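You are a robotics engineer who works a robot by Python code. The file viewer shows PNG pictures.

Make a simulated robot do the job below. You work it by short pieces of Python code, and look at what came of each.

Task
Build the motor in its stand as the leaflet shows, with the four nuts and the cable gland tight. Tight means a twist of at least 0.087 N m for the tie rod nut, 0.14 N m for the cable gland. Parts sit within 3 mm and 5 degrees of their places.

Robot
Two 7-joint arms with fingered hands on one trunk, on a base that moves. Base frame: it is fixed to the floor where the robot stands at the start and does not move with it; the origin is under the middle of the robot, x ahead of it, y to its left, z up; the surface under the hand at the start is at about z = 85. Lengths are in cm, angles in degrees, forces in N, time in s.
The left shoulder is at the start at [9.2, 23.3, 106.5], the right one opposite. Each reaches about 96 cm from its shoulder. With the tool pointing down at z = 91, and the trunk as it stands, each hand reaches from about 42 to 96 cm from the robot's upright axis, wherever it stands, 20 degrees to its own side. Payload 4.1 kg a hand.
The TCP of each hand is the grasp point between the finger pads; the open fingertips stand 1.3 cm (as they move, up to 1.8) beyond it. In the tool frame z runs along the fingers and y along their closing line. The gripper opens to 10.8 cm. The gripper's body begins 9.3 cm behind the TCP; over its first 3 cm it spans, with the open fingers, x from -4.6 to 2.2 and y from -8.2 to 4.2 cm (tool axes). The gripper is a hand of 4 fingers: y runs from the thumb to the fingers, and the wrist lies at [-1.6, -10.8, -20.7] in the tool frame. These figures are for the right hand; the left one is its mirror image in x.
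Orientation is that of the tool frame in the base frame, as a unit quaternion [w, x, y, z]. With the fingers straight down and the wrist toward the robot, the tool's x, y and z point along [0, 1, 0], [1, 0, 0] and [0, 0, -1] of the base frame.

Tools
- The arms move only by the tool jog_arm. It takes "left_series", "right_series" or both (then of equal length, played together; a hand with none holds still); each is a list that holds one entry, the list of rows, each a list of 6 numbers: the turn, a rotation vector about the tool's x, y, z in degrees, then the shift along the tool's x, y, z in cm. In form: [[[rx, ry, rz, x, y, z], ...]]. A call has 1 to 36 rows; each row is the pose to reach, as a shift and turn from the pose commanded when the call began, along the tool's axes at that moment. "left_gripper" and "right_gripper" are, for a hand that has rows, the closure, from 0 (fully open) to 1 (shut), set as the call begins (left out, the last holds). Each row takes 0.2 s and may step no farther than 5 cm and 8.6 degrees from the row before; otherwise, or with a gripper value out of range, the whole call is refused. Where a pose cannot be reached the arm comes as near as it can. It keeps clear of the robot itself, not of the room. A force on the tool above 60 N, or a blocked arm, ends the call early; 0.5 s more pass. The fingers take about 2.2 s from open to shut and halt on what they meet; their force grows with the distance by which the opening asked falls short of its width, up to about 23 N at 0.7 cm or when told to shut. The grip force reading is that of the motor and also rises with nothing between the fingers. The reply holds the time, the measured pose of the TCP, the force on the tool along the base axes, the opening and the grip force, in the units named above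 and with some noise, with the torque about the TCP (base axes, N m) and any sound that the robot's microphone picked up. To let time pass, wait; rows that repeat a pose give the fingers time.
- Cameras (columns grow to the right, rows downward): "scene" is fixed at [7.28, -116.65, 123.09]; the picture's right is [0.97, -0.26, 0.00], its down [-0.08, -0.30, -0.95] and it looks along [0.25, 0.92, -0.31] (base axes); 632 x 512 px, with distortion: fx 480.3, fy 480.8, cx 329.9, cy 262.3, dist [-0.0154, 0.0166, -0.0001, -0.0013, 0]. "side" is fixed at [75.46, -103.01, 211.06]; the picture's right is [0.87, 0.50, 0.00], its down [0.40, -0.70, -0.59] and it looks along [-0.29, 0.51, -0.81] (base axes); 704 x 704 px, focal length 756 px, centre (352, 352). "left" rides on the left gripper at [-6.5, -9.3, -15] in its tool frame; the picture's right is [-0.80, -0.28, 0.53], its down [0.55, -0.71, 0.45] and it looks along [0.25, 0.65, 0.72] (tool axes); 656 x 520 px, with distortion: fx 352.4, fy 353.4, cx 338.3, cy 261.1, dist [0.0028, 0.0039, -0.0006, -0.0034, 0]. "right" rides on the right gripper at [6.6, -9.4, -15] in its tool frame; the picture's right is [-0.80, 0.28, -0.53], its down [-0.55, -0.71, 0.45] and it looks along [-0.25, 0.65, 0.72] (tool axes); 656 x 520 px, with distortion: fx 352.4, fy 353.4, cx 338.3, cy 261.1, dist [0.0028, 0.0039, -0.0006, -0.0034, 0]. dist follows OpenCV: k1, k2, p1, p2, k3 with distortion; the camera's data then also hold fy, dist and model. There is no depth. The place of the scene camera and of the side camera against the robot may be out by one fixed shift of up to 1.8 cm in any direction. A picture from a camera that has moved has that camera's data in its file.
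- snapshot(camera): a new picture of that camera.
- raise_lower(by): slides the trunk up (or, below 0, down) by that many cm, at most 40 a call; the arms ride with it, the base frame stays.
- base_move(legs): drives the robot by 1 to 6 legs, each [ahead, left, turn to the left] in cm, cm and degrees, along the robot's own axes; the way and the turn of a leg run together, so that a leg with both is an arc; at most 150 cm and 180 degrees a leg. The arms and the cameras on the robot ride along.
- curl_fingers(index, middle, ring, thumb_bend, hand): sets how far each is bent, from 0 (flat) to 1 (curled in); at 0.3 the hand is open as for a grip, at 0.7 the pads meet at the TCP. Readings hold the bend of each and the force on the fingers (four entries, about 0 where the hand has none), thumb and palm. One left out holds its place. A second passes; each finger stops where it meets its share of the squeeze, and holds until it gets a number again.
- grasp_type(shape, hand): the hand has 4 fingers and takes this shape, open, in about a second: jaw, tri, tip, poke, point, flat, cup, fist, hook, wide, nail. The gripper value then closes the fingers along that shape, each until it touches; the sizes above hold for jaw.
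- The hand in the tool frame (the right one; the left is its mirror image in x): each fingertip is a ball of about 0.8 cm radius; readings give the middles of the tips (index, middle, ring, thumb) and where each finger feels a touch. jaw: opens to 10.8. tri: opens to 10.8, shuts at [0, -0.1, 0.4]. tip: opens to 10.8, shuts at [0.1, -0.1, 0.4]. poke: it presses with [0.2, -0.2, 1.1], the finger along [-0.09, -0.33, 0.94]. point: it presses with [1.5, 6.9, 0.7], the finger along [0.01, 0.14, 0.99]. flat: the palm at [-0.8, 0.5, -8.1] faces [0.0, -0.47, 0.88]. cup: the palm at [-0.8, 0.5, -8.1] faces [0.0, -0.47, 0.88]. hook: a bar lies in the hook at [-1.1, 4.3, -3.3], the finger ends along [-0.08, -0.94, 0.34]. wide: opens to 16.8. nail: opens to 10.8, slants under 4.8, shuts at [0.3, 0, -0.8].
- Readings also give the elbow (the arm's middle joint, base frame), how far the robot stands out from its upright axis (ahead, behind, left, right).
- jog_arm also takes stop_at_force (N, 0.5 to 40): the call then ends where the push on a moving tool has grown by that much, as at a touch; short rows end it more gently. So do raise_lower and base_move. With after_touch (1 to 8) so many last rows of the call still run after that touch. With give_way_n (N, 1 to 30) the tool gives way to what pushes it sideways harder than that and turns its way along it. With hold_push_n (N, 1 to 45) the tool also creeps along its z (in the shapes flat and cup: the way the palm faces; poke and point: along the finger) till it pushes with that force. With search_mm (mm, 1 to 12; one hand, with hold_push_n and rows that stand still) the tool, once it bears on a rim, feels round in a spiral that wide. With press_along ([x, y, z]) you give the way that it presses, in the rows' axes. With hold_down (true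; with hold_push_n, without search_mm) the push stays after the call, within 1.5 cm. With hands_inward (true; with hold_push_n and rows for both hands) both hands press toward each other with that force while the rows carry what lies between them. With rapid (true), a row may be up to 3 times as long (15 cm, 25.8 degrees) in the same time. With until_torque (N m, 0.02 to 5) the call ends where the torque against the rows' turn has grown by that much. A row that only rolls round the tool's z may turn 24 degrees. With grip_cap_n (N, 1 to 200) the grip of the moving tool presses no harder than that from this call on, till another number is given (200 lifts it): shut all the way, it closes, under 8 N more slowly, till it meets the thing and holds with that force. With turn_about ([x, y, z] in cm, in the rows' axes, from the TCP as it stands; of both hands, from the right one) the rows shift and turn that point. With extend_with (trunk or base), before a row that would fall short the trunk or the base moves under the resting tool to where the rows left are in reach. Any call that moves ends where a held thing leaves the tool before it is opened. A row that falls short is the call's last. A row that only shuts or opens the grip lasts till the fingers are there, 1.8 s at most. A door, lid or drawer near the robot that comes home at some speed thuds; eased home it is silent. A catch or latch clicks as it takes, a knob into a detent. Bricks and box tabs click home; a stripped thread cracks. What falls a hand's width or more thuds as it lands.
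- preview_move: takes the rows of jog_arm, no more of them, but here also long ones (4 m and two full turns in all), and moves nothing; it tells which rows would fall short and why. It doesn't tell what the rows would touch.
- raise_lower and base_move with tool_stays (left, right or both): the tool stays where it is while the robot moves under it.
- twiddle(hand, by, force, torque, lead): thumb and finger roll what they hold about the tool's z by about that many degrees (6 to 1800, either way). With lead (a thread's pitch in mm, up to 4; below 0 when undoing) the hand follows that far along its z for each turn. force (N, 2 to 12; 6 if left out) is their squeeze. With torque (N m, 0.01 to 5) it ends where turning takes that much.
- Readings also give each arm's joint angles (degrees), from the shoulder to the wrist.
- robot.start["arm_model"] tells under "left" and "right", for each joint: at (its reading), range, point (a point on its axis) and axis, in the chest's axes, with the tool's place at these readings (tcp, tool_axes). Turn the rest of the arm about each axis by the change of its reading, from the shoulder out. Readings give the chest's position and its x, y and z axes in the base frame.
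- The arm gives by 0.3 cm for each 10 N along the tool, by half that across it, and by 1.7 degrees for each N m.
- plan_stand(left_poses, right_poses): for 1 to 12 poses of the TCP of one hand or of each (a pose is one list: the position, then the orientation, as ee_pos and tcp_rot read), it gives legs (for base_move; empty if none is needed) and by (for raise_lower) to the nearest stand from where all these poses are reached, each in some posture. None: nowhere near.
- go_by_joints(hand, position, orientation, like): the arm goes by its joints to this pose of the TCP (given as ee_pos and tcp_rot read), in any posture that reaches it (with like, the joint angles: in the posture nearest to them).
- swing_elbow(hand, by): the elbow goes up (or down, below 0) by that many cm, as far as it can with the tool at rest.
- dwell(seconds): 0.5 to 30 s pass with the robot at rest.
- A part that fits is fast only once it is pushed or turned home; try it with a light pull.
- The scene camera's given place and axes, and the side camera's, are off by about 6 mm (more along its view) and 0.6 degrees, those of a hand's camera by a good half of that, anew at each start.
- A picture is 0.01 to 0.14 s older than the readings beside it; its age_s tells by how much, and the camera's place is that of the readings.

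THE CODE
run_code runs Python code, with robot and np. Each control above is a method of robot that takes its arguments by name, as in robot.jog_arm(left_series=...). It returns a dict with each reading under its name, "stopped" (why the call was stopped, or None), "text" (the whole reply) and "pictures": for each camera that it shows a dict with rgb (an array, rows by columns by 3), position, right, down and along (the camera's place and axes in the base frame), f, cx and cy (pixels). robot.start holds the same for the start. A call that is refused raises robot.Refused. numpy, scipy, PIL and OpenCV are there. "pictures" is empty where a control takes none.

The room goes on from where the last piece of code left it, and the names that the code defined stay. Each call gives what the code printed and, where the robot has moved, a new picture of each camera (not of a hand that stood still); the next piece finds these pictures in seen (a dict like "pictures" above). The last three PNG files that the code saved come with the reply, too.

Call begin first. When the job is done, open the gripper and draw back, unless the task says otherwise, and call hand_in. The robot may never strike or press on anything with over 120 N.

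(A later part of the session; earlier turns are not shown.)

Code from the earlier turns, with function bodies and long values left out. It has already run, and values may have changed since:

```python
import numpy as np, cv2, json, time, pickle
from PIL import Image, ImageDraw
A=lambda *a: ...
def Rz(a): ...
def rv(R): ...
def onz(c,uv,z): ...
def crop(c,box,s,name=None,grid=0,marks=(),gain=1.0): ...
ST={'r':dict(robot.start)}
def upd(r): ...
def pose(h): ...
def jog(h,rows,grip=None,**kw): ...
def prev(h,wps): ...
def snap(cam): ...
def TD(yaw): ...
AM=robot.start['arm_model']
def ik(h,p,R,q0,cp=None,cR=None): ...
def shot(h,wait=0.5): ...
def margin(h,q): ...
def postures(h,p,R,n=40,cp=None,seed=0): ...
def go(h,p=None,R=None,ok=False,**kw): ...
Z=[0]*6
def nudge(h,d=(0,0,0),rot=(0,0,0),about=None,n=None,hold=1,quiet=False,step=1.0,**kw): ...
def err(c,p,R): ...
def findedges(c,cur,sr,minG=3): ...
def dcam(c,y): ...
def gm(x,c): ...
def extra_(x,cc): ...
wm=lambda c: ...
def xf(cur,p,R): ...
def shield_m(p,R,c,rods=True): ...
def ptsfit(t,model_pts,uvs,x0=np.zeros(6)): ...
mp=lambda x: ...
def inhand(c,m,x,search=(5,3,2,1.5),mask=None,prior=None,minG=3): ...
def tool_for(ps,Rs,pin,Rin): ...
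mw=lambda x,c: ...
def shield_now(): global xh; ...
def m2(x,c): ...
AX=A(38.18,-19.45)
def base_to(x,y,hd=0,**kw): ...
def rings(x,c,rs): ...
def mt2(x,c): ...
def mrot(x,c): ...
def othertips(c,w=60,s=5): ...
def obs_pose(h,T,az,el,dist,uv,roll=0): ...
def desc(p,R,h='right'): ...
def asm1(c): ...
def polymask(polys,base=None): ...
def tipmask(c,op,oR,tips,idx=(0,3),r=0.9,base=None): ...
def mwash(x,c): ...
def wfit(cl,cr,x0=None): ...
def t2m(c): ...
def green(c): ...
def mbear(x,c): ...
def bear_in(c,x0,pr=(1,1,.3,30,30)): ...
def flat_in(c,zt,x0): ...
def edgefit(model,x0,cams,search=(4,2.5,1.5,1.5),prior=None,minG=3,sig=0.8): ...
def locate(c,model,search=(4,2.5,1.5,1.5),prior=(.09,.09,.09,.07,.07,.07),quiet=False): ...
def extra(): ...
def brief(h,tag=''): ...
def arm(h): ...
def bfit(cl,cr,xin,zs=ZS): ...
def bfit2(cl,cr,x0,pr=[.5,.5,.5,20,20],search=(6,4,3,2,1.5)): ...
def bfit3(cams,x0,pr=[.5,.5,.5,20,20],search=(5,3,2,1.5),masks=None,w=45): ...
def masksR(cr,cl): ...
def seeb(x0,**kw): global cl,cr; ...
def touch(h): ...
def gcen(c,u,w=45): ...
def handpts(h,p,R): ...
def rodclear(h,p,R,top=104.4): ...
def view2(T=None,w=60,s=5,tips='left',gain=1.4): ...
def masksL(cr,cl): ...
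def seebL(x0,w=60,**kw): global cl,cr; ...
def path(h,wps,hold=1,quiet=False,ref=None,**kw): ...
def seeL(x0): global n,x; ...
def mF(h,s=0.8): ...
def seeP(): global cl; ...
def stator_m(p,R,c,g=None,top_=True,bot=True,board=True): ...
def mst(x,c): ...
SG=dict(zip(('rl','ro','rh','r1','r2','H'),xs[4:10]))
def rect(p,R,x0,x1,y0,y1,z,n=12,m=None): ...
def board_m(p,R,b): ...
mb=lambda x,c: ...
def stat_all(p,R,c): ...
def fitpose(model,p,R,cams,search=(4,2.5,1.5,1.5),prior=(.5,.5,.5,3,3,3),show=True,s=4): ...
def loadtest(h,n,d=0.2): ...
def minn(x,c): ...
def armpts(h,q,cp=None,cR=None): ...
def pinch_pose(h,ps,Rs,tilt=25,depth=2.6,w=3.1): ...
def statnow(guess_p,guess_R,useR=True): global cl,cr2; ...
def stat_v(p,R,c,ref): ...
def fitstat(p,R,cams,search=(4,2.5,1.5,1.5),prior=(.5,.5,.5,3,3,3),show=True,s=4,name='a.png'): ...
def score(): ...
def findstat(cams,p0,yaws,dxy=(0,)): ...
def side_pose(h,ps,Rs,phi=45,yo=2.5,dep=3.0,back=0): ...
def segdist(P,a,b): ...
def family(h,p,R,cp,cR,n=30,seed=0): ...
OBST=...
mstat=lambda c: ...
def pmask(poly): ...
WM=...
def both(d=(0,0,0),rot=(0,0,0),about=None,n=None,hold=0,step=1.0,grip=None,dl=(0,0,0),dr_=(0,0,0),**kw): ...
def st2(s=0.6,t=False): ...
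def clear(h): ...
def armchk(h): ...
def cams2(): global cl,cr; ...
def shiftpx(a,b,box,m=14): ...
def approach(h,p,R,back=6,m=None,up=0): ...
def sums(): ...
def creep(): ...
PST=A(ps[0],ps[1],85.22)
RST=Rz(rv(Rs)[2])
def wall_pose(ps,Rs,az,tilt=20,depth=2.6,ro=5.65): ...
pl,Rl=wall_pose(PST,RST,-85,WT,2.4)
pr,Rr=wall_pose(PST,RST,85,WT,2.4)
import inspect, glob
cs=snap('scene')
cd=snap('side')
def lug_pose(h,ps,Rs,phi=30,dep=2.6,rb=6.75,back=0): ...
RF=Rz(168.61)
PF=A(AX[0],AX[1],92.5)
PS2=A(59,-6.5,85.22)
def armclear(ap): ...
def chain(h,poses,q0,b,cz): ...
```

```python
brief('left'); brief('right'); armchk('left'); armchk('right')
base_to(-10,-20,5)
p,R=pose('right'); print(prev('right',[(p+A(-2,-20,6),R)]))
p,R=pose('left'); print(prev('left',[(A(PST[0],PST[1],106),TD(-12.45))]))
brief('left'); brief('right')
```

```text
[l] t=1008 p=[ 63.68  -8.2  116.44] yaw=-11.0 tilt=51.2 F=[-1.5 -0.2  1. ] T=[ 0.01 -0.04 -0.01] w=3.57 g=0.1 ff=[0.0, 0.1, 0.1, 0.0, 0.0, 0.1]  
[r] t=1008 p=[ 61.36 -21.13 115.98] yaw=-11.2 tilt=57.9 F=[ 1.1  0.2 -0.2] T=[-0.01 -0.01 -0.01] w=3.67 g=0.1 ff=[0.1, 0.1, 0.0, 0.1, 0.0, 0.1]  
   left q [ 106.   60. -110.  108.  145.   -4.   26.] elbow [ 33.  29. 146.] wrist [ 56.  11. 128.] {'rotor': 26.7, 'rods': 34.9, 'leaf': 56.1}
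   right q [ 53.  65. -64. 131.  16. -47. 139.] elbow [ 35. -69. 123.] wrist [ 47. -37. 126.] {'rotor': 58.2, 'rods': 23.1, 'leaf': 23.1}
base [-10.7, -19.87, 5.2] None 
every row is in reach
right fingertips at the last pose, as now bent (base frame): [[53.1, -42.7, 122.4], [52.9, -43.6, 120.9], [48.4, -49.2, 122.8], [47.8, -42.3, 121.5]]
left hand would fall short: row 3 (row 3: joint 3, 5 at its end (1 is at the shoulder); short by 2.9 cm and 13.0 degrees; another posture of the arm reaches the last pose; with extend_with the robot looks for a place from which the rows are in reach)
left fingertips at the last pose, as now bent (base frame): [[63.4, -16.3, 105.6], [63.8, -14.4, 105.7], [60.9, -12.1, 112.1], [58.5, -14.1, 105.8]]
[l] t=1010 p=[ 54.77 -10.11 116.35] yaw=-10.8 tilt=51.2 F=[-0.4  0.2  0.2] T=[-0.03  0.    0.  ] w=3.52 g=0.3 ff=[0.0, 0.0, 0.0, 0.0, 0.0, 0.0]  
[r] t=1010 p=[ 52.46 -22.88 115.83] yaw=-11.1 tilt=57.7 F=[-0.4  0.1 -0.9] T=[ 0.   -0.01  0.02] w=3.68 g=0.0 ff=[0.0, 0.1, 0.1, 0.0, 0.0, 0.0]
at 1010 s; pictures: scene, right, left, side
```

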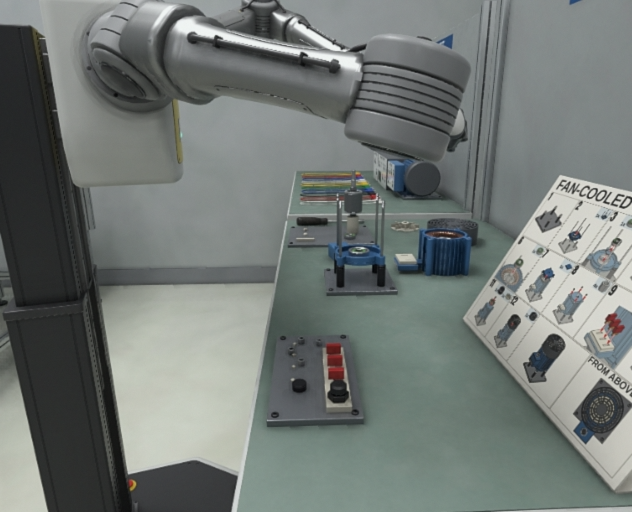

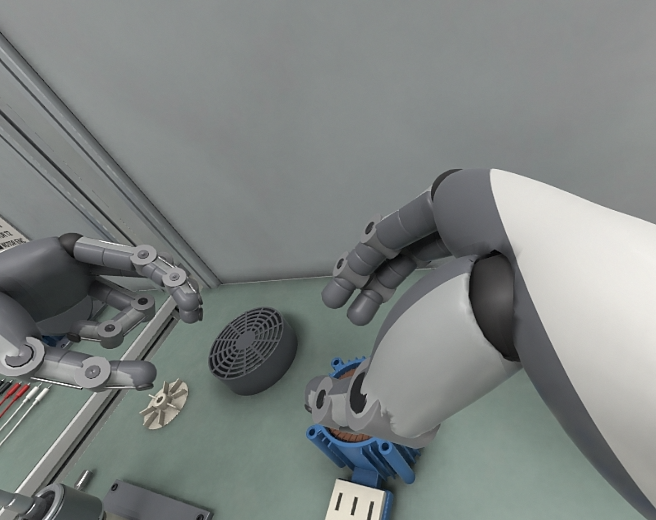

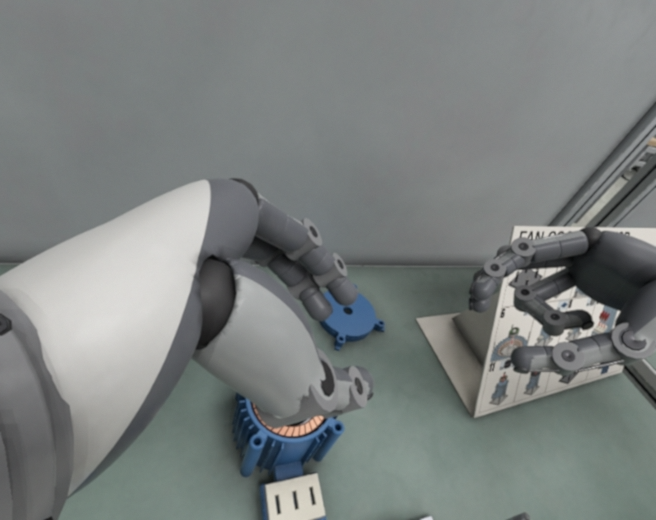

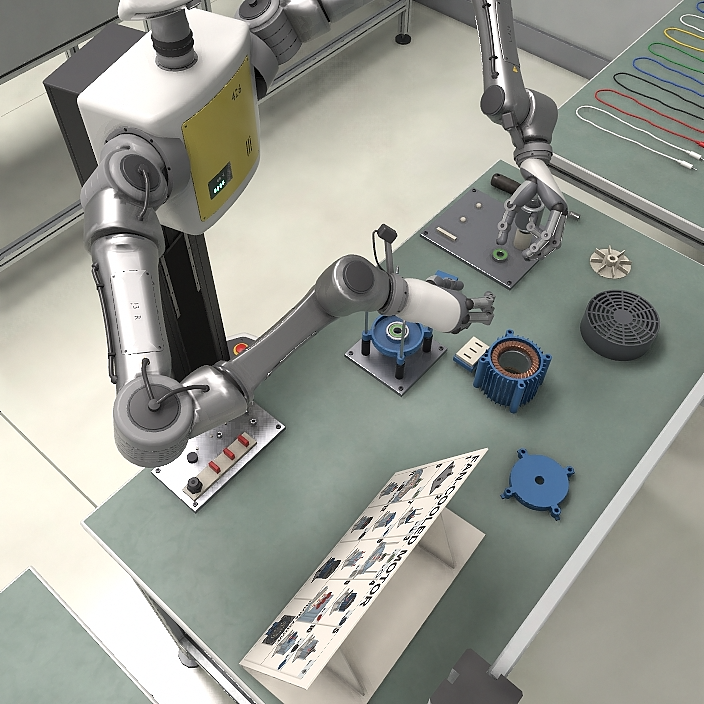

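```python
pL,RL=lug_pose('left',PST,RST)
print(prev('left',[(A(50,12,118),RL)]))
PS2=A(57.5,-3.5,85.22)
print(prev('right',[(A(PST[0],PST[1],106),TD(-12.45)),(A(PST[0],PST[1],91),TD(-12.45)),(A(PS2[0],PS2[1],91),TD(-11.4))]))
b=ST['r']['robot x, y, heading']
chain('right',[(A(PST[0],PST[1],106),TD(-12.45)),(A(PST[0],PST[1],91),TD(-12.45)),(A(PS2[0],PS2[1],91),TD(-11.4))],ST['r']['right_joint angles'],b,[129,125,125])
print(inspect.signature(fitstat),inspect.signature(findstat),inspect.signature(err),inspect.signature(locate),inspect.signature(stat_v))
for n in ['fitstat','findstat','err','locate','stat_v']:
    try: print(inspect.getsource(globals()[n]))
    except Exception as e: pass
```

```text
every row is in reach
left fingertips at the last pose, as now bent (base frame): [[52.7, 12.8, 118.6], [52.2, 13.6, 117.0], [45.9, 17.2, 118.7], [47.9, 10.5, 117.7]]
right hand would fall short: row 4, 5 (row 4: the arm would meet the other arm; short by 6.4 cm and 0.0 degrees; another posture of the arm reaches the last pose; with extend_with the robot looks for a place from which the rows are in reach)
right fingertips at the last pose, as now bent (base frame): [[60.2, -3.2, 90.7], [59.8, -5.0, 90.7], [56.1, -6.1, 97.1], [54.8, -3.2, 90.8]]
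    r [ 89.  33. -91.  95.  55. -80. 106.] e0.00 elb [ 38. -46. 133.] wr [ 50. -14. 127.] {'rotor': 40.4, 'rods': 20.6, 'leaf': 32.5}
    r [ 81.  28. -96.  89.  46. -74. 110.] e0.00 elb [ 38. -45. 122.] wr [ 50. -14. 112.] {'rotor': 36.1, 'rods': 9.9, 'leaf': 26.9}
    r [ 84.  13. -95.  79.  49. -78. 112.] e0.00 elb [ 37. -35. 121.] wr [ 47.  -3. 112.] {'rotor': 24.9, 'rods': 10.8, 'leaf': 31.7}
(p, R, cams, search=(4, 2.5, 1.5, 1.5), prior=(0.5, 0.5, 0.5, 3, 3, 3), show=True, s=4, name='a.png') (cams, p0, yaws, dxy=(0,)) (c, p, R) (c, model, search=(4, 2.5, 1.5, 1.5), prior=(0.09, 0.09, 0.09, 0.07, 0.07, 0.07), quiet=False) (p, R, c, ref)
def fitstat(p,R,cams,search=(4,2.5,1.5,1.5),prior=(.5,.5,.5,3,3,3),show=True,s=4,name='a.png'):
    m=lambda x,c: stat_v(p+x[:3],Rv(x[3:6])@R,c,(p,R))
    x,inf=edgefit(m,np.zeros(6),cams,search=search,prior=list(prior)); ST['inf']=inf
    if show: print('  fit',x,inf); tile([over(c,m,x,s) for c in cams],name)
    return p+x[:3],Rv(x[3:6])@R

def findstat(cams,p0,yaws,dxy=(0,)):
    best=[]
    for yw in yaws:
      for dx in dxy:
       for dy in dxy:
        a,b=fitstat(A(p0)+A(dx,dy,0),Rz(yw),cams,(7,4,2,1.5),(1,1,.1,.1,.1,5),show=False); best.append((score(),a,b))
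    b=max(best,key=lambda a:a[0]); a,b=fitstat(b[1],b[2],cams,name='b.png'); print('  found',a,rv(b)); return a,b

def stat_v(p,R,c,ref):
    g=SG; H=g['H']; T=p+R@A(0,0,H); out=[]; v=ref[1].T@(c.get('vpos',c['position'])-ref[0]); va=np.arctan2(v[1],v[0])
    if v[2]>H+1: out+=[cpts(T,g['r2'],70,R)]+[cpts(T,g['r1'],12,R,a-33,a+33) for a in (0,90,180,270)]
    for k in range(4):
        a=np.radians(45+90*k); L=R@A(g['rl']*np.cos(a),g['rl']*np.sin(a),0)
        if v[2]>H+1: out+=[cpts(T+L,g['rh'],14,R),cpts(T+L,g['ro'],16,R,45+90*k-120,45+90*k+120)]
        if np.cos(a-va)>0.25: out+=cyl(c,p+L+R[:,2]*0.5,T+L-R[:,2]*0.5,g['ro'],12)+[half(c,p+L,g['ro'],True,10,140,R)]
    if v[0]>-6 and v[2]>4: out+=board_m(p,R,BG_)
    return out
at 1010 s; pictures: scene, side
```

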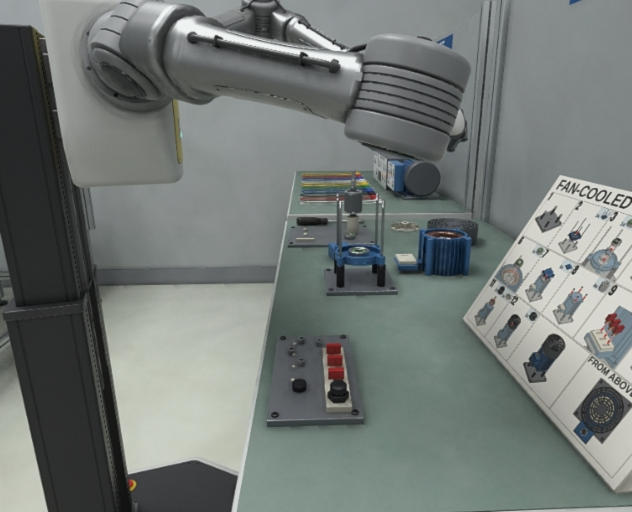

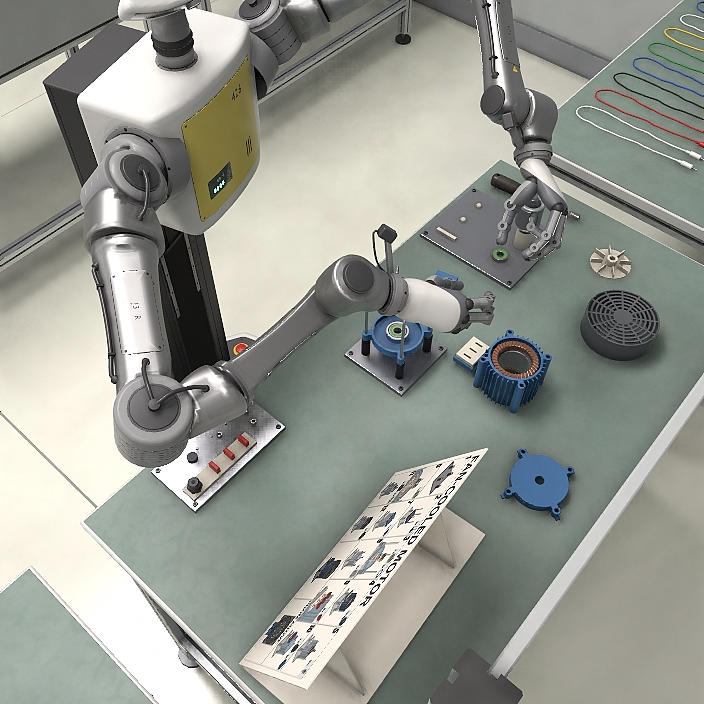

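```python
go('left',A(48,22,120),RL,quiet=True); armchk('left'); brief('left')
upd(robot.grasp_type(shape='wide',hand='right'))
for yw in (77.55,-12.45):
    print(yw,prev('right',[(A(PST[0],PST[1],108),TD(yw)),(A(PST[0],PST[1],91),TD(yw)),(A(PS2[0],PS2[1],91),TD(yw+1))]))
    chain('right',[(A(PST[0],PST[1],106),TD(yw)),(A(PST[0],PST[1],91),TD(yw)),(A(PS2[0],PS2[1],91),TD(yw))],ST['r']['right_joint angles'],b,[129,129,129])
print(ST['r']['right_fingertips'])
```

```text
[l] t=1013 p=[ 48.6   20.44 119.84] yaw=29.7 tilt=60.2 F=[-0.7 -0.4 -0.1] T=[ 0.   -0.01 -0.01] w=3.52 g=0.0 ff=[0.1, 0.1, 0.0, 0.1, 0.0, 0.0]  left hand out of reach, approached as far as the arm can: row 12 (row 12: joint 3, 5 at its end (1 is at the shoulder); short by 1.9 cm and 3.0 degrees)
q [133.4, 93.5, -148.6, 120.3, 161.6, 9.5, 18.0]
Traceback (most recent call last):
  File "code179", line 1, in <module>
    go('left',A(48,22,120),RL,quiet=True); armchk('left'); brief('left')
    ~~^^^^^^^^^^^^^^^^^^^^^^^^^^^^^^^^^^^
Short: move ended short
at 1013 s; pictures: scene, left, side
```

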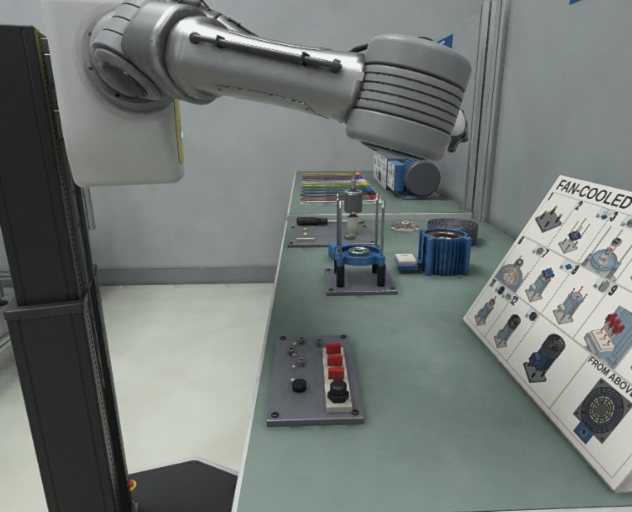

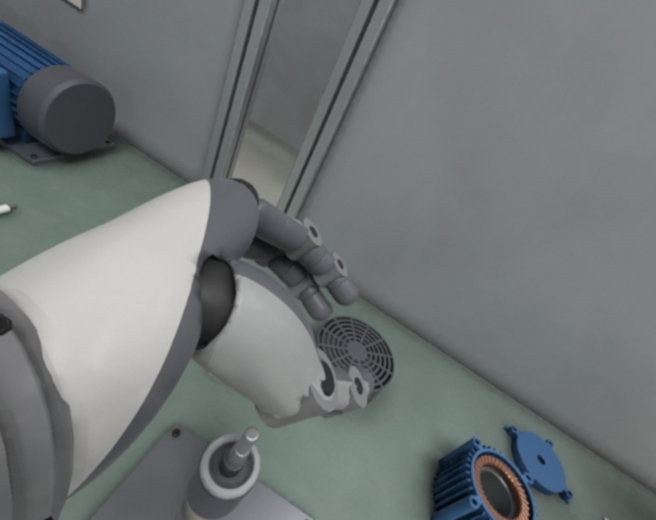

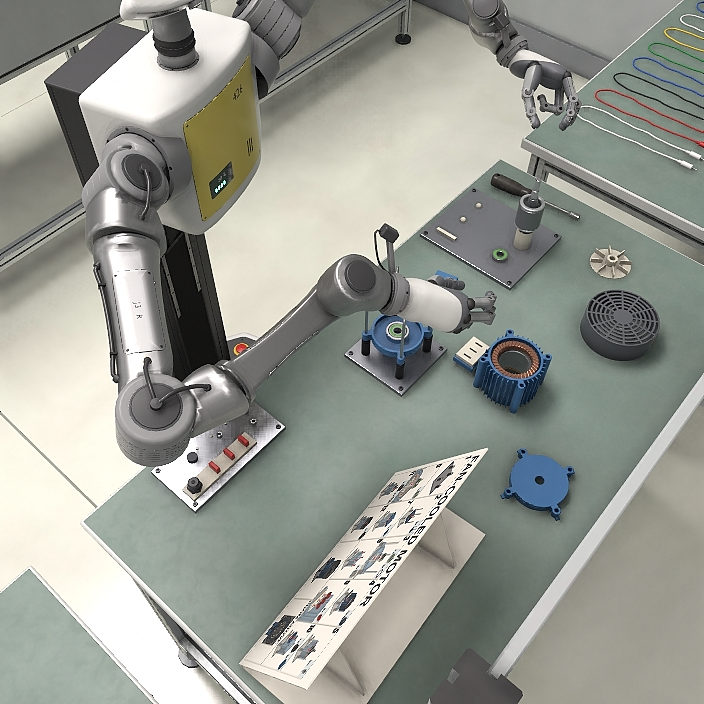

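```python
upd(robot.grasp_type(shape='wide',hand='right'))
for yw in (77.55,-12.45):
    print(yw,prev('right',[(A(PST[0],PST[1],108),TD(yw)),(A(PST[0],PST[1],91),TD(yw)),(A(PS2[0],PS2[1],91),TD(yw+1))]))
    chain('right',[(A(PST[0],PST[1],106),TD(yw)),(A(PST[0],PST[1],91),TD(yw)),(A(PS2[0],PS2[1],91),TD(yw))],ST['r']['right_joint angles'],b,[129,129,129])
print(ST['r']['right_fingertips'])
```

```text
77.55 every row is in reach
right fingertips at the last pose, as now bent (base frame): [[58.4, 5.4, 93.0], [60.3, 5.2, 92.9], [62.0, 4.8, 93.3], [56.7, -12.7, 92.4]]
    r [ 111.   31. -144.   76.   29.   31.   84.] e0.00 elb [ 36. -42. 145.] wr [ 60. -26. 127.] {'rotor': 48.7, 'rods': 26.0, 'leaf': 26.4}
    r [  94.   25. -139.   67.   30.   25.   75.] e0.00 elb [ 39. -42. 133.] wr [ 60. -26. 112.] {'rotor': 45.5, 'rods': 18.9, 'leaf': 20.7}
    r [  97.   14. -139.   65.   34.   19.   81.] e0.00 elb [ 38. -34. 132.] wr [ 57. -14. 112.] {'rotor': 33.6, 'rods': 14.9, 'leaf': 30.8}
-12.45 every row is in reach
right fingertips at the last pose, as now bent (base frame): [[66.6, -4.6, 92.9], [66.3, -6.5, 92.8], [66.0, -8.1, 93.2], [48.5, -2.9, 92.4]]
    r [ 89.  33. -91.  95.  55. -80. 106.] e0.00 elb [ 38. -46. 133.] wr [ 50. -14. 127.] {'rotor': 40.4, 'rods': 20.6, 'leaf': 32.5}
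    r [ 78.  26. -98.  85.  43. -71. 111.] e0.00 elb [ 38. -44. 124.] wr [ 50. -14. 112.] {'rotor': 36.1, 'rods': 9.9, 'leaf': 27.7}
    r [ 80.  11. -97.  75.  47. -76. 113.] e0.00 elb [ 37. -34. 122.] wr [ 47.  -3. 112.] {'rotor': 24.8, 'rods': 11.3, 'leaf': 33.2}
[[0.92, 9.1, -1.97], [-0.95, 9.0, -1.72], [-2.9, 8.78, -2.01], [-0.92, -7.17, -0.47]]
at 1014 s; pictures: scene, right, side
```

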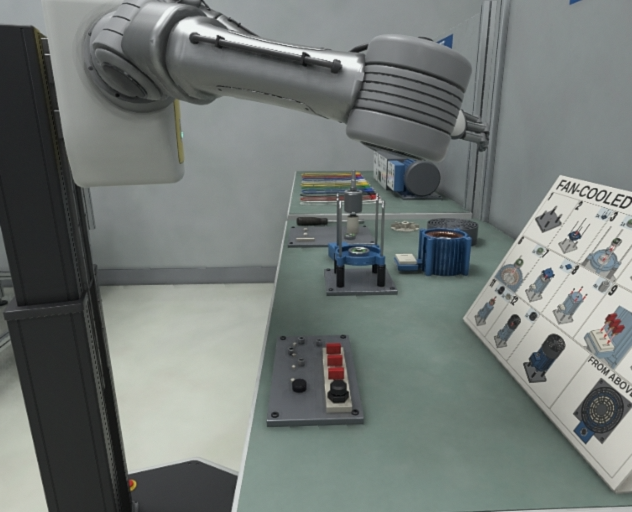

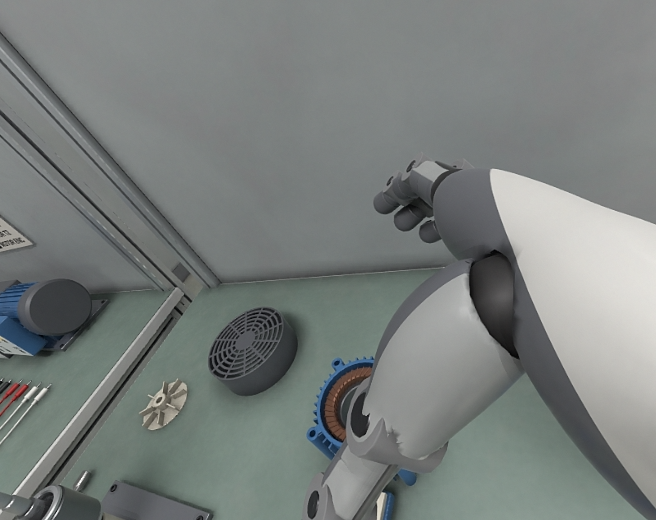

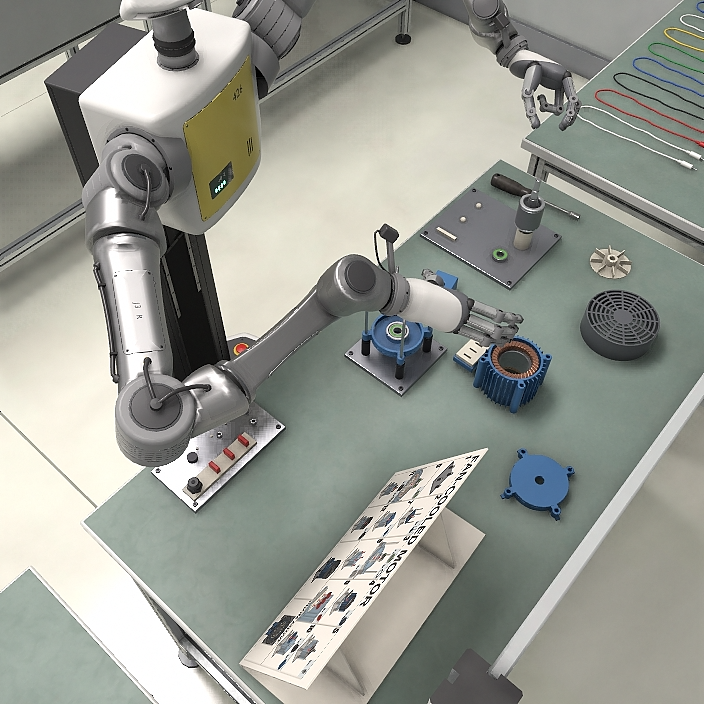

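```python
Rt=TD(77.55); pt=A(PST[0],PST[1],91.0)+Rt@A(0.8,0,0)
go('right',A(pt[0],pt[1],112),Rt,grip=0.1,quiet=True); armchk('right')
go('right',A(pt[0],pt[1],97),Rt,quiet=True,stop_at_force=6); brief('right'); print(ST['r']['right_fingertips'])
c=shot('right'); c['mask']=WM
dp,dr=err(locate(c,mstat),A(pt[0],pt[1],97),Rt); print(dp,dr)
```

```text
right q [ 119.   33. -146.   82.   29.   32.   86.] elbow [ 35. -42. 150.] wrist [ 59. -26. 133.] {'rotor': 50.7, 'rods': 29.8, 'leaf': 30.3}
[r] t=1025 p=[ 60.08 -14.98  96.93] yaw=77.6 tilt=0.3 F=[-0.2 -0.2  0.7] T=[ 0.01  0.   -0.01] w=15.12 g=0.0 ff=[0.0, 0.0, 0.1, 0.1, 0.1, 0.1]  
[[0.81, 8.2, -1.08], [-0.92, 8.36, -1.12], [-2.69, 8.37, -1.38], [-0.94, -8.29, -1.18]]
  locate r [ 0.01 -0.01  0.01 -0.07 -0.01  0.01] used 294/396 med 0.19px in 0.98
[ 0.05  0.28 -0.04] [ 0.07 -0.14  0.05]
at 1026 s; pictures: scene, right, side
```

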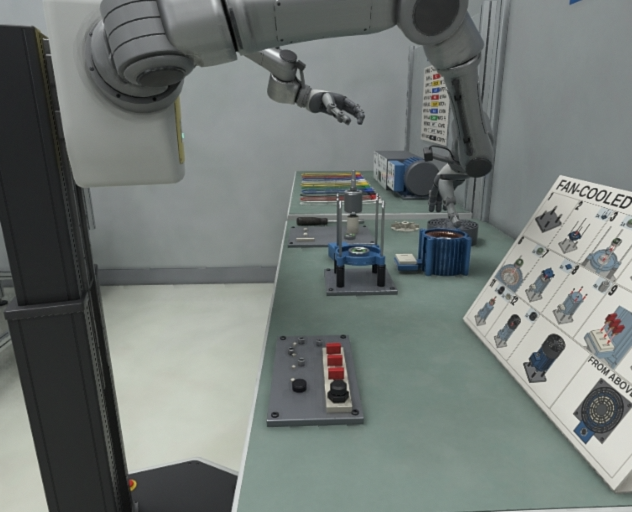

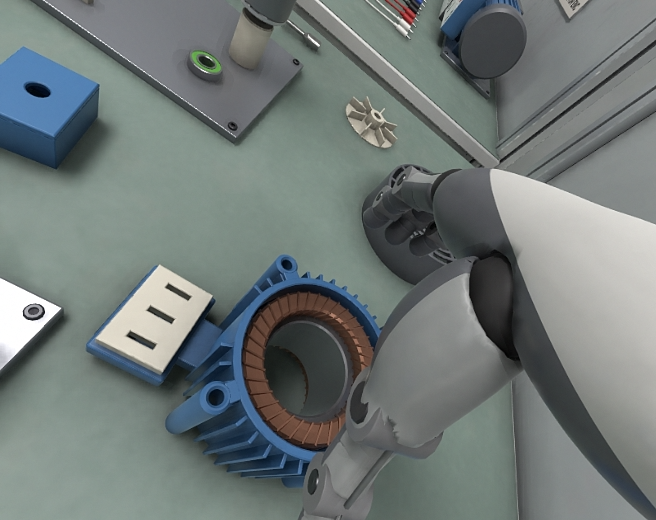

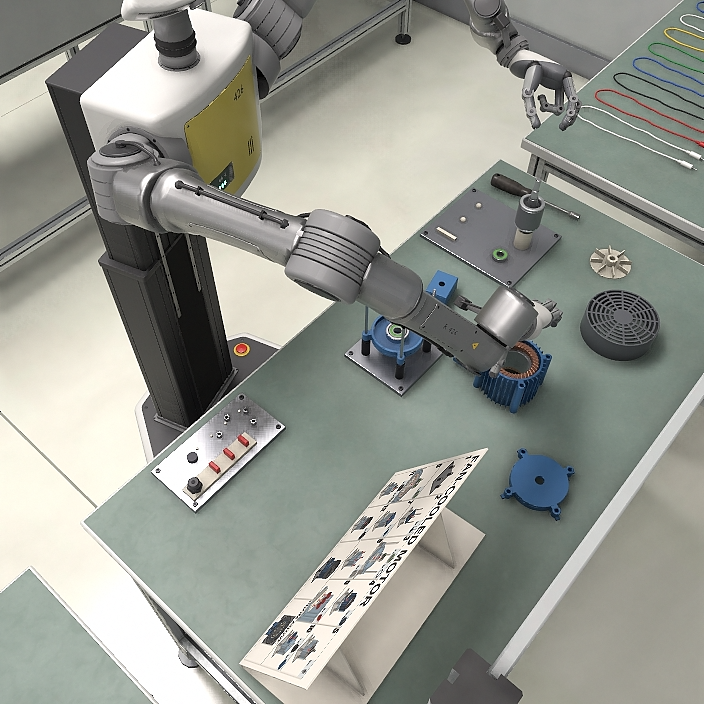

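```python
C_LID=c
print([onz(c,uv,85.1).round(1) for uv in [(97,119),(56,167),(237,143),(302,69),(63,313)]],[onz(c,uv,89.1).round(1) for uv in [(99,84),(54,135),(23,47)]])
nudge('right',dp,dr,quiet=True)
nudge('right',(0,0,-6.0),stop_at_force=5,step=1.0)
if not ST['r']['stopped']:
    jog('right',[Z]*12,grip=1.0,grip_cap_n=200); mF('right')
```

```text
[array([41.6,  2.6, 85.1]), array([41.7, -3.5, 85.1]), array([52.2,  8.3, 85.1]), array([56.2, 29. , 85.1]), array([ 47. , -13.6,  85.1])] [array([41.8,  2.2, 89.1]), array([42. , -4.1, 89.1]), array([37.2,  1.9, 89.1])]
[r] t=1029 p=[ 60.32 -14.98  91.3 ] yaw=77.5 tilt=0.2 F=[-1.4 -4.5  1.9] T=[ 0.01 -0.04 -0.11] w=15.23 g=0.0 ff=[0.0, 0.0, 0.0, 0.0, 5.2, 0.0] STOP:stopped in row 7 (right hand): the force on the tool changed by as much as was asked
at 1029 s; pictures: scene, right, side
```

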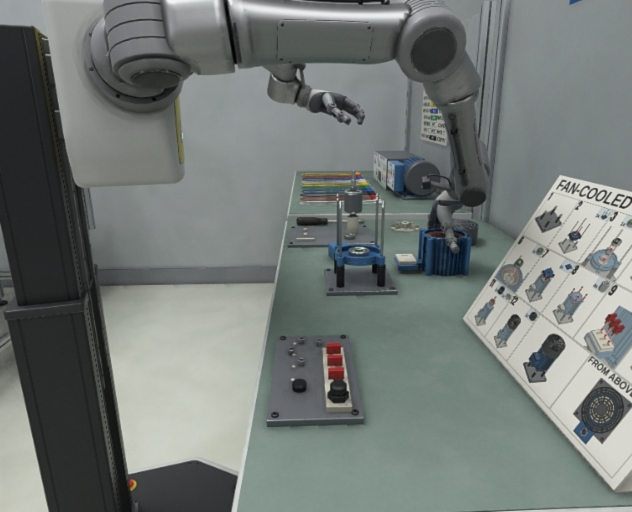

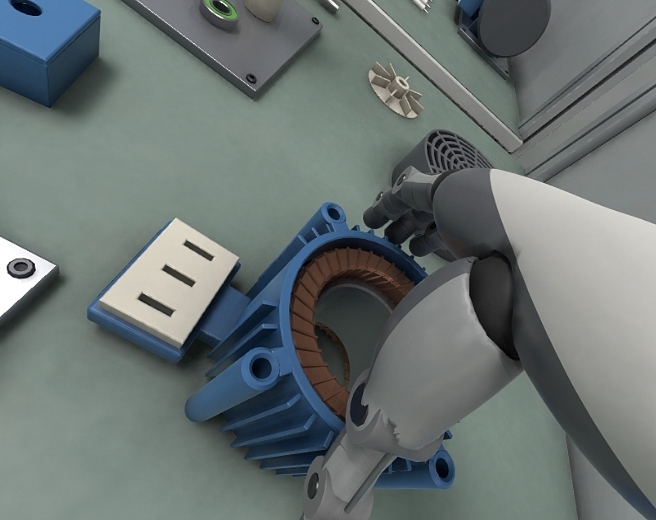

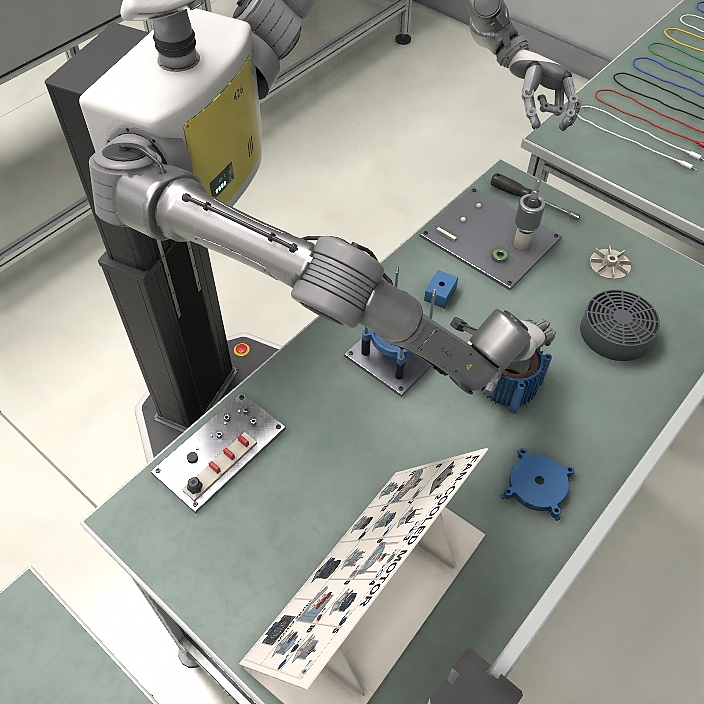

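```python
nudge('right',(-0.05,-0.25,0.7),quiet=True)
jog('right',[Z]*12,grip=1.0,grip_cap_n=200); mF('right')
loadtest('right',3,0.2)
d=PS2-PST; d[2]=0; u=d/np.linalg.norm(d)
nudge('right',u*3,step=0.3,stop_at_force=18); mF('right')
```

```text
meanF [0.31, 6.13, 6.12] ff [31.5, 10.1, 3.6, 0.1, 37.4, 0.0] w 11.13
  touch [' [[0.8, 5.69, -1.58], [-0.85, 5.78, 0.41], [-2.52, 5.53, 0.09], [-0.68, -5.71, -1.66]]'] tips [[0.97, 6.95, 0.0], [-0.82, -6.48, 0.12]]
0 z 92.28 F [-0.11, 6.57, 3.23] T [0.17, -0.07, -0.09] ff [30.9, 9.4, 3.7, 0.0, 35.4, 0.0] ['right_touch: [[0.77, 5.6, -1.58], [-0.93, 5.82, 0.39], [-2.57, 5.48, 0.2], [-0.59, -5.71, -1.63]]']
1 z 92.31 F [0.57, 8.07, -1.14] T [0.26, -0.05, -0.13] ff [30.6, 8.6, 4.0, 0.0, 33.0, 0.1] ['right_touch: [[0.82, 5.58, -1.57], [-0.87, 5.87, 0.23], [-2.46, 5.55, 0.09], [-0.59, -5.72, -1.62]]']
2 z 92.28 F [1.43, 11.73, -6.26] T [0.38, -0.06, -0.11] ff [32.1, 9.1, 4.8, 0.1, 34.0, 0.0] ['right_touch: [[0.79, 5.58, -1.55], [-0.8, 5.83, 0.31], [-2.51, 5.41, 0.17], [-0.61, -5.64, -1.55]]']
[r] t=1041 p=[ 59.93 -14.02  92.71] yaw=77.1 tilt=0.7 F=[-6.5 -9.4  5.1] T=[ 0.29 -0.08 -0.2 ] w=10.83 g=23.2 ff=[21.9, 5.9, 1.5, 0.0, 40.1, 0.0] STOP:stopped in row 8 (right hand): the force on the tool changed by as much as was asked 
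  meanF [-4.71, -10.41, 6.96] ff [23.1, 7.1, 3.4, 0.1, 44.5, 0.1] w 10.38
  touch [' [[0.71, 4.87, -1.09], [-1.02, 5.31, 0.43], [-2.59, 5.17, 0.12], [-0.72, -6.1, -1.14]]'] tips [[0.92, 6.02, 0.46], [-0.87, -6.99, -0.1]]
at 1042 s; pictures: scene, right, side
```

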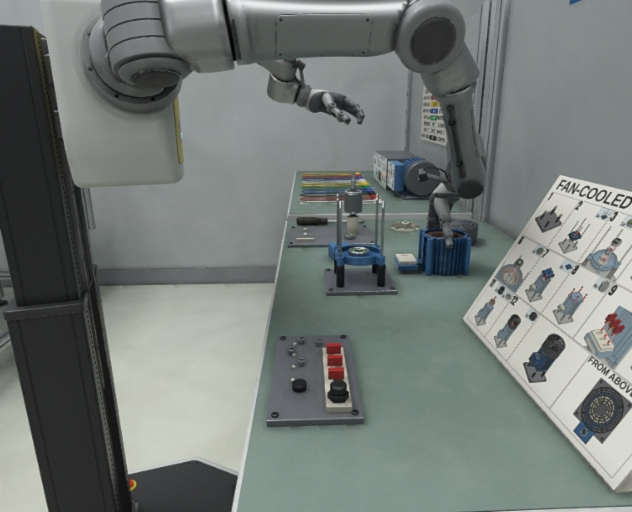

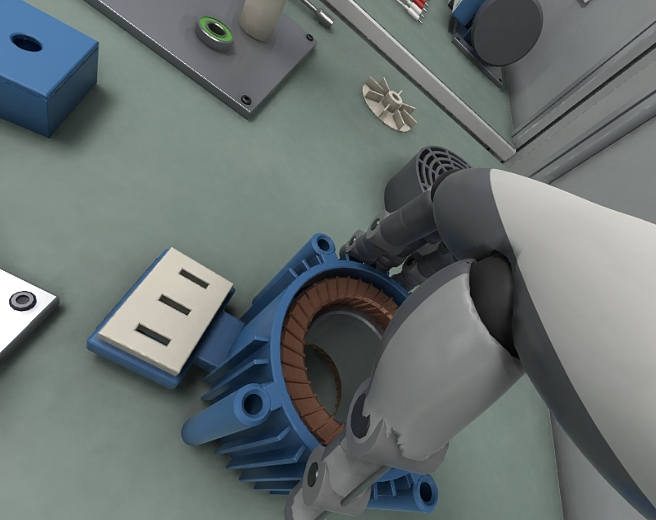

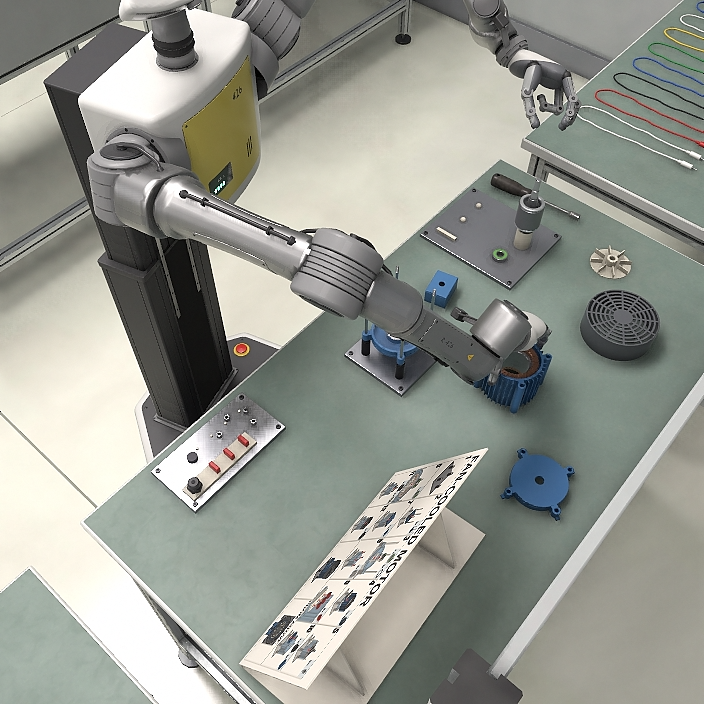

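```python
loadtest('right',4,0.22)
nudge('right',u*2,step=0.25,stop_at_force=12); mF('right')
```

```text
0 z 92.96 F [-5.43, -9.7, 4.87] T [-0.04, -0.04, -0.15] ff [24.6, 6.8, 3.2, 0.1, 43.3, 0.0] ['right_touch: [[0.72, 4.93, -1.16], [-0.89, 5.27, 0.4], [-2.49, 5.21, 0.09], [-0.67, -6.04, -1.16]]']
1 z 93.22 F [-6.2, -8.39, 6.4] T [0.26, -0.06, -0.11] ff [20.4, 5.5, 2.9, 0.1, 36.3, 0.0] ['right_touch: [[0.59, 4.69, -0.76], [-0.94, 5.19, 0.43], [-2.5, 5.08, 0.11], [-0.82, -6.24, -0.65]]']
2 z 93.24 F [-6.81, -8.4, 2.98] T [0.08, 0.01, -0.12] ff [20.2, 6.1, 3.3, 0.0, 37.4, 0.0] ['right_touch: [[0.6, 4.89, -0.6], [-0.87, 5.17, 0.4], [-2.54, 5.11, 0.08], [-0.76, -6.19, -0.55]]']
3 z 93.36 F [-6.5, -8.12, 0.86] T [0.04, -0.02, -0.12] ff [18.4, 5.8, 3.0, 0.0, 34.7, 0.0] ['right_touch: [[0.64, 4.83, -0.64], [-0.85, 5.18, 0.39], [-2.5, 5.09, 0.06], [-0.8, -6.2, -0.49]]']
[r] t=1050 p=[ 59.56 -13.94  93.64] yaw=77.0 tilt=0.6 F=[-5.5 -9.1  5.5] T=[-0.12  0.01 -0.23] w=10.31 g=22.9 ff=[16.3, 5.7, 1.1, 0.0, 34.1, 0.0] STOP:stopped in row 5 (right hand): the force on the tool changed by as much as was asked 
  meanF [-6.18, -9.35, 6.24] ff [16.5, 5.5, 2.4, 0.0, 34.2, 0.0] w 10.32
  touch [' [[0.89, 4.55, -0.37], [-1.0, 5.07, 0.54], [-2.65, 5.1, 0.08], [-0.79, -6.13, -0.24]]'] tips [[1.0, 5.47, 0.61], [-0.78, -6.78, -0.03]]
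at 1050 s; pictures: scene, right, side
```

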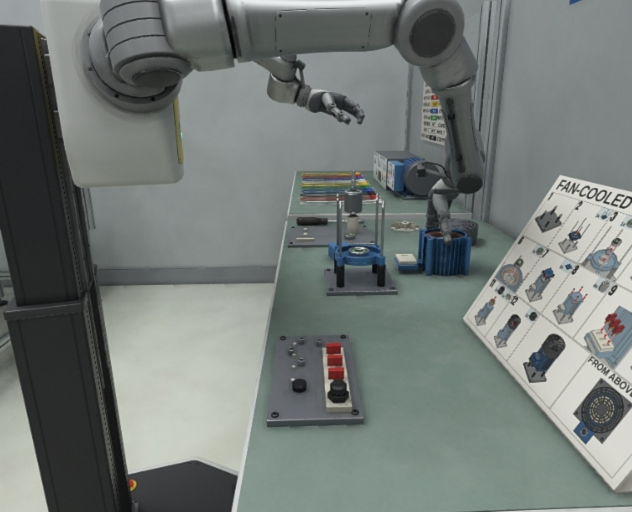

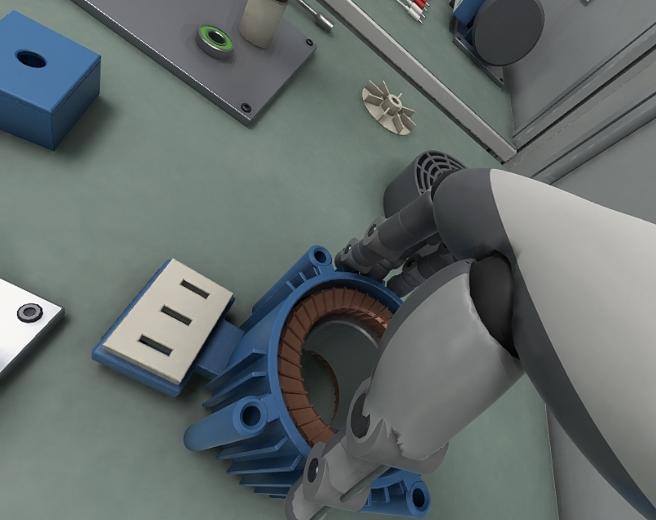

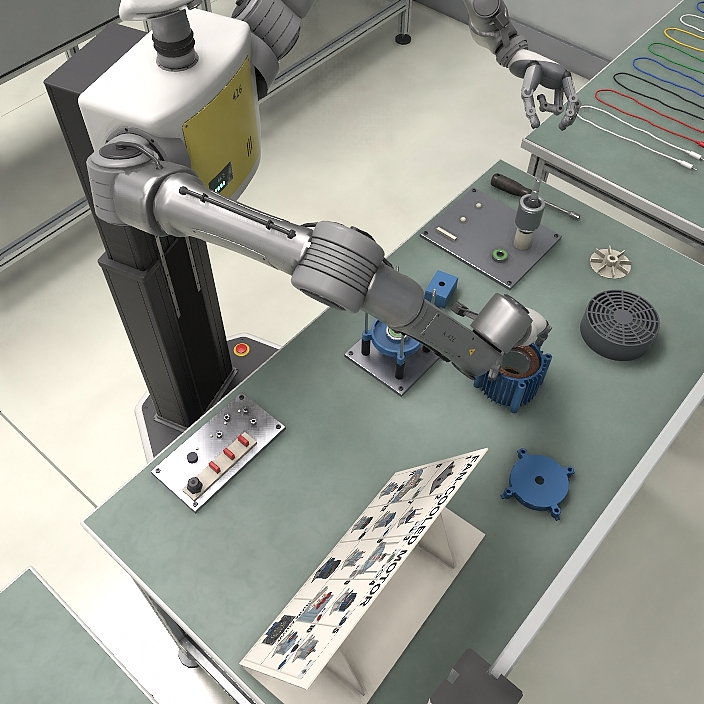

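```python
nudge('right',(0.4,-0.9,0),n=3,quiet=True)
jog('right',[Z]*8,grip=0.1); brief('right')
nudge('right',(0,0,5),quiet=True,stop_at_force=6)
c=shot('right'); c['mask']=WM
PST,RST=fitstat(PST,RST,[c],prior=(.5,.5,.1,.3,.3,3)); print(PST,rv(RST))
nudge('right',(0,0,10),quiet=True,step=2); brief('right')
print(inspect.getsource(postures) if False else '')
for b in [(-6,-34,18),(-8,-40,26),(-10,-30,15),(-14,-32,20)]:
    print(b); cp=A(b[0],b[1],124); cR=Rz(b[2])
    for h in ('left','right'):
        p,R=lug_pose(h,PST,RST,30 if h=='left' else 60)
        rs=np.random.RandomState(0); sol=[]
        rg=A(AM[h]['range'])
        for i in range(40):
            q,e=ik(h,p,R,rs.uniform(rg[:,0]*.8,rg[:,1]*.8),cp,cR)
            if e<0.1: sol.append((margin(h,q),q,armpts(h,q,cp,cR)))
        sol.sort(key=lambda a:-a[0])
        for m,q,ap in sol[:4]: print('  ',h[0],round(m),q.round(),ap[3].round(),armclear(ap))
```

```text
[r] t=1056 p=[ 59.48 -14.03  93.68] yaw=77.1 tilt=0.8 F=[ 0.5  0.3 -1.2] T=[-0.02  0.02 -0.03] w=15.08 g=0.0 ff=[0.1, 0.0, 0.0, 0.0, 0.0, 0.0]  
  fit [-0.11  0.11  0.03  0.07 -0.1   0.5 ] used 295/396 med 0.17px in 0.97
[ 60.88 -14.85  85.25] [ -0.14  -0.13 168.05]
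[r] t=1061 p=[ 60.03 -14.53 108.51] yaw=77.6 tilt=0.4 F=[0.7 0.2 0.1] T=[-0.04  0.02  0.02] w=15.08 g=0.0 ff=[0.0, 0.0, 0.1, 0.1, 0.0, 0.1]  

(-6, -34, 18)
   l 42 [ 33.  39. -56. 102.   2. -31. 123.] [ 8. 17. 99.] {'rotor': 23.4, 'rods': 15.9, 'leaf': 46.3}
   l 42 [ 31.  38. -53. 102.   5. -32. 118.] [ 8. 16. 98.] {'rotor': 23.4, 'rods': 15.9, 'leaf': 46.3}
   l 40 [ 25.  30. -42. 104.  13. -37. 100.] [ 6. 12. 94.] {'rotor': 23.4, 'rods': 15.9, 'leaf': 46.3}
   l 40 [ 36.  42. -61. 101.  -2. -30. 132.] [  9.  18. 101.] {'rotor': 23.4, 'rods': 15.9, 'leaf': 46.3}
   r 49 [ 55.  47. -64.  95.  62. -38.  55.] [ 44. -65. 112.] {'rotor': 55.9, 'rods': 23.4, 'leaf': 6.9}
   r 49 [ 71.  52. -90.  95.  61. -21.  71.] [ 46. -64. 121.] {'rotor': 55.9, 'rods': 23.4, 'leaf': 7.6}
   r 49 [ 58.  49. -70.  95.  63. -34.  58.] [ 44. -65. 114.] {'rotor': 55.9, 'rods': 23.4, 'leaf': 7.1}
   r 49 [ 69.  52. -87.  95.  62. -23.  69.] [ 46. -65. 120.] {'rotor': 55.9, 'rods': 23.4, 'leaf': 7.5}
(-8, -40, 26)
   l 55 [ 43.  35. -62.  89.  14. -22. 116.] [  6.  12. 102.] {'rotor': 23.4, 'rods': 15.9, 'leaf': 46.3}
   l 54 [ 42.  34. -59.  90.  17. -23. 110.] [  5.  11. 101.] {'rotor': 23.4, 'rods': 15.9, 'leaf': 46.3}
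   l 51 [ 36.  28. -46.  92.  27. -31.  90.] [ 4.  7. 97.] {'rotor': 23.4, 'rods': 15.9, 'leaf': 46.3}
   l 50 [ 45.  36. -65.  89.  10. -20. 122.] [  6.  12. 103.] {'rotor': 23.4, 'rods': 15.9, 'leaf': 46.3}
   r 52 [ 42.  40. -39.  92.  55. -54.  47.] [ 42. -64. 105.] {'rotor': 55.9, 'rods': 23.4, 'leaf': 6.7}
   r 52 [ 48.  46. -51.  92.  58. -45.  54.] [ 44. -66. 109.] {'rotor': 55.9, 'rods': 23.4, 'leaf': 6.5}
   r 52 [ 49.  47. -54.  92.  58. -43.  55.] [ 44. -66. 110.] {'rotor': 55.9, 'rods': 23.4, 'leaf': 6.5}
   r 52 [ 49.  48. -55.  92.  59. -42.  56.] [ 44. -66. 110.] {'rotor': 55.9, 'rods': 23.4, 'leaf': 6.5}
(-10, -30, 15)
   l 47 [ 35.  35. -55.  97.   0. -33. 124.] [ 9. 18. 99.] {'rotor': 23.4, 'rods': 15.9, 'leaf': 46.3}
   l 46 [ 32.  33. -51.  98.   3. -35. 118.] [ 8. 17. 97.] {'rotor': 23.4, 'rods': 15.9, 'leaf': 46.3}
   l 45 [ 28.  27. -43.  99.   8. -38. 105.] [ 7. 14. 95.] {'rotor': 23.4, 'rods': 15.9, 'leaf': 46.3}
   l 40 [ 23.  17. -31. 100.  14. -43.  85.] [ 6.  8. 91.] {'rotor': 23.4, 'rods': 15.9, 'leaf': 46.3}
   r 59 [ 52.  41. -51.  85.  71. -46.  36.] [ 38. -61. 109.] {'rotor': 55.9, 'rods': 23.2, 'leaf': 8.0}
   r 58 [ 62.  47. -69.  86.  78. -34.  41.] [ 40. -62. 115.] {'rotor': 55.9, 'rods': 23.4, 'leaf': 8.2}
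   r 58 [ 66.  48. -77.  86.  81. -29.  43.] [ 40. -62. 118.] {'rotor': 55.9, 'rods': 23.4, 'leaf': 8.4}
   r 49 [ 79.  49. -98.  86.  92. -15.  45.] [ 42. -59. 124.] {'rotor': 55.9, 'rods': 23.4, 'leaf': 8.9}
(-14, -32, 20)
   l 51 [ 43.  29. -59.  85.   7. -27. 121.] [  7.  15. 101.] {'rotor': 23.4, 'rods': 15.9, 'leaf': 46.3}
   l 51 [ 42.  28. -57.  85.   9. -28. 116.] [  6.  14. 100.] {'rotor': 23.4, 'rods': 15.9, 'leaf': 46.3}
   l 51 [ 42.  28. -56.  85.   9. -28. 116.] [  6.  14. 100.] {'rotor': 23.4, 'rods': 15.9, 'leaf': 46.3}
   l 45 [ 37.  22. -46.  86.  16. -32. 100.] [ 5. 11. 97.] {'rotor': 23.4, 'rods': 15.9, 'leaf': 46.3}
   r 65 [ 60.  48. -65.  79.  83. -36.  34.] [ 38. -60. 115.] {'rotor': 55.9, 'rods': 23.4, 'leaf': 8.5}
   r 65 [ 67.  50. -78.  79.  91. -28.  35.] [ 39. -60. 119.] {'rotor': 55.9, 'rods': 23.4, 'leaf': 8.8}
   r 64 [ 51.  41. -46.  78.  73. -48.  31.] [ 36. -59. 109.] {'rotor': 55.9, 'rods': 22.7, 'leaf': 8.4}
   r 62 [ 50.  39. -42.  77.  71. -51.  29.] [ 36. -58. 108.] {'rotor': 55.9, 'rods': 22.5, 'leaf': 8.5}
at 1061 s; pictures: scene, right, side, a.png
```

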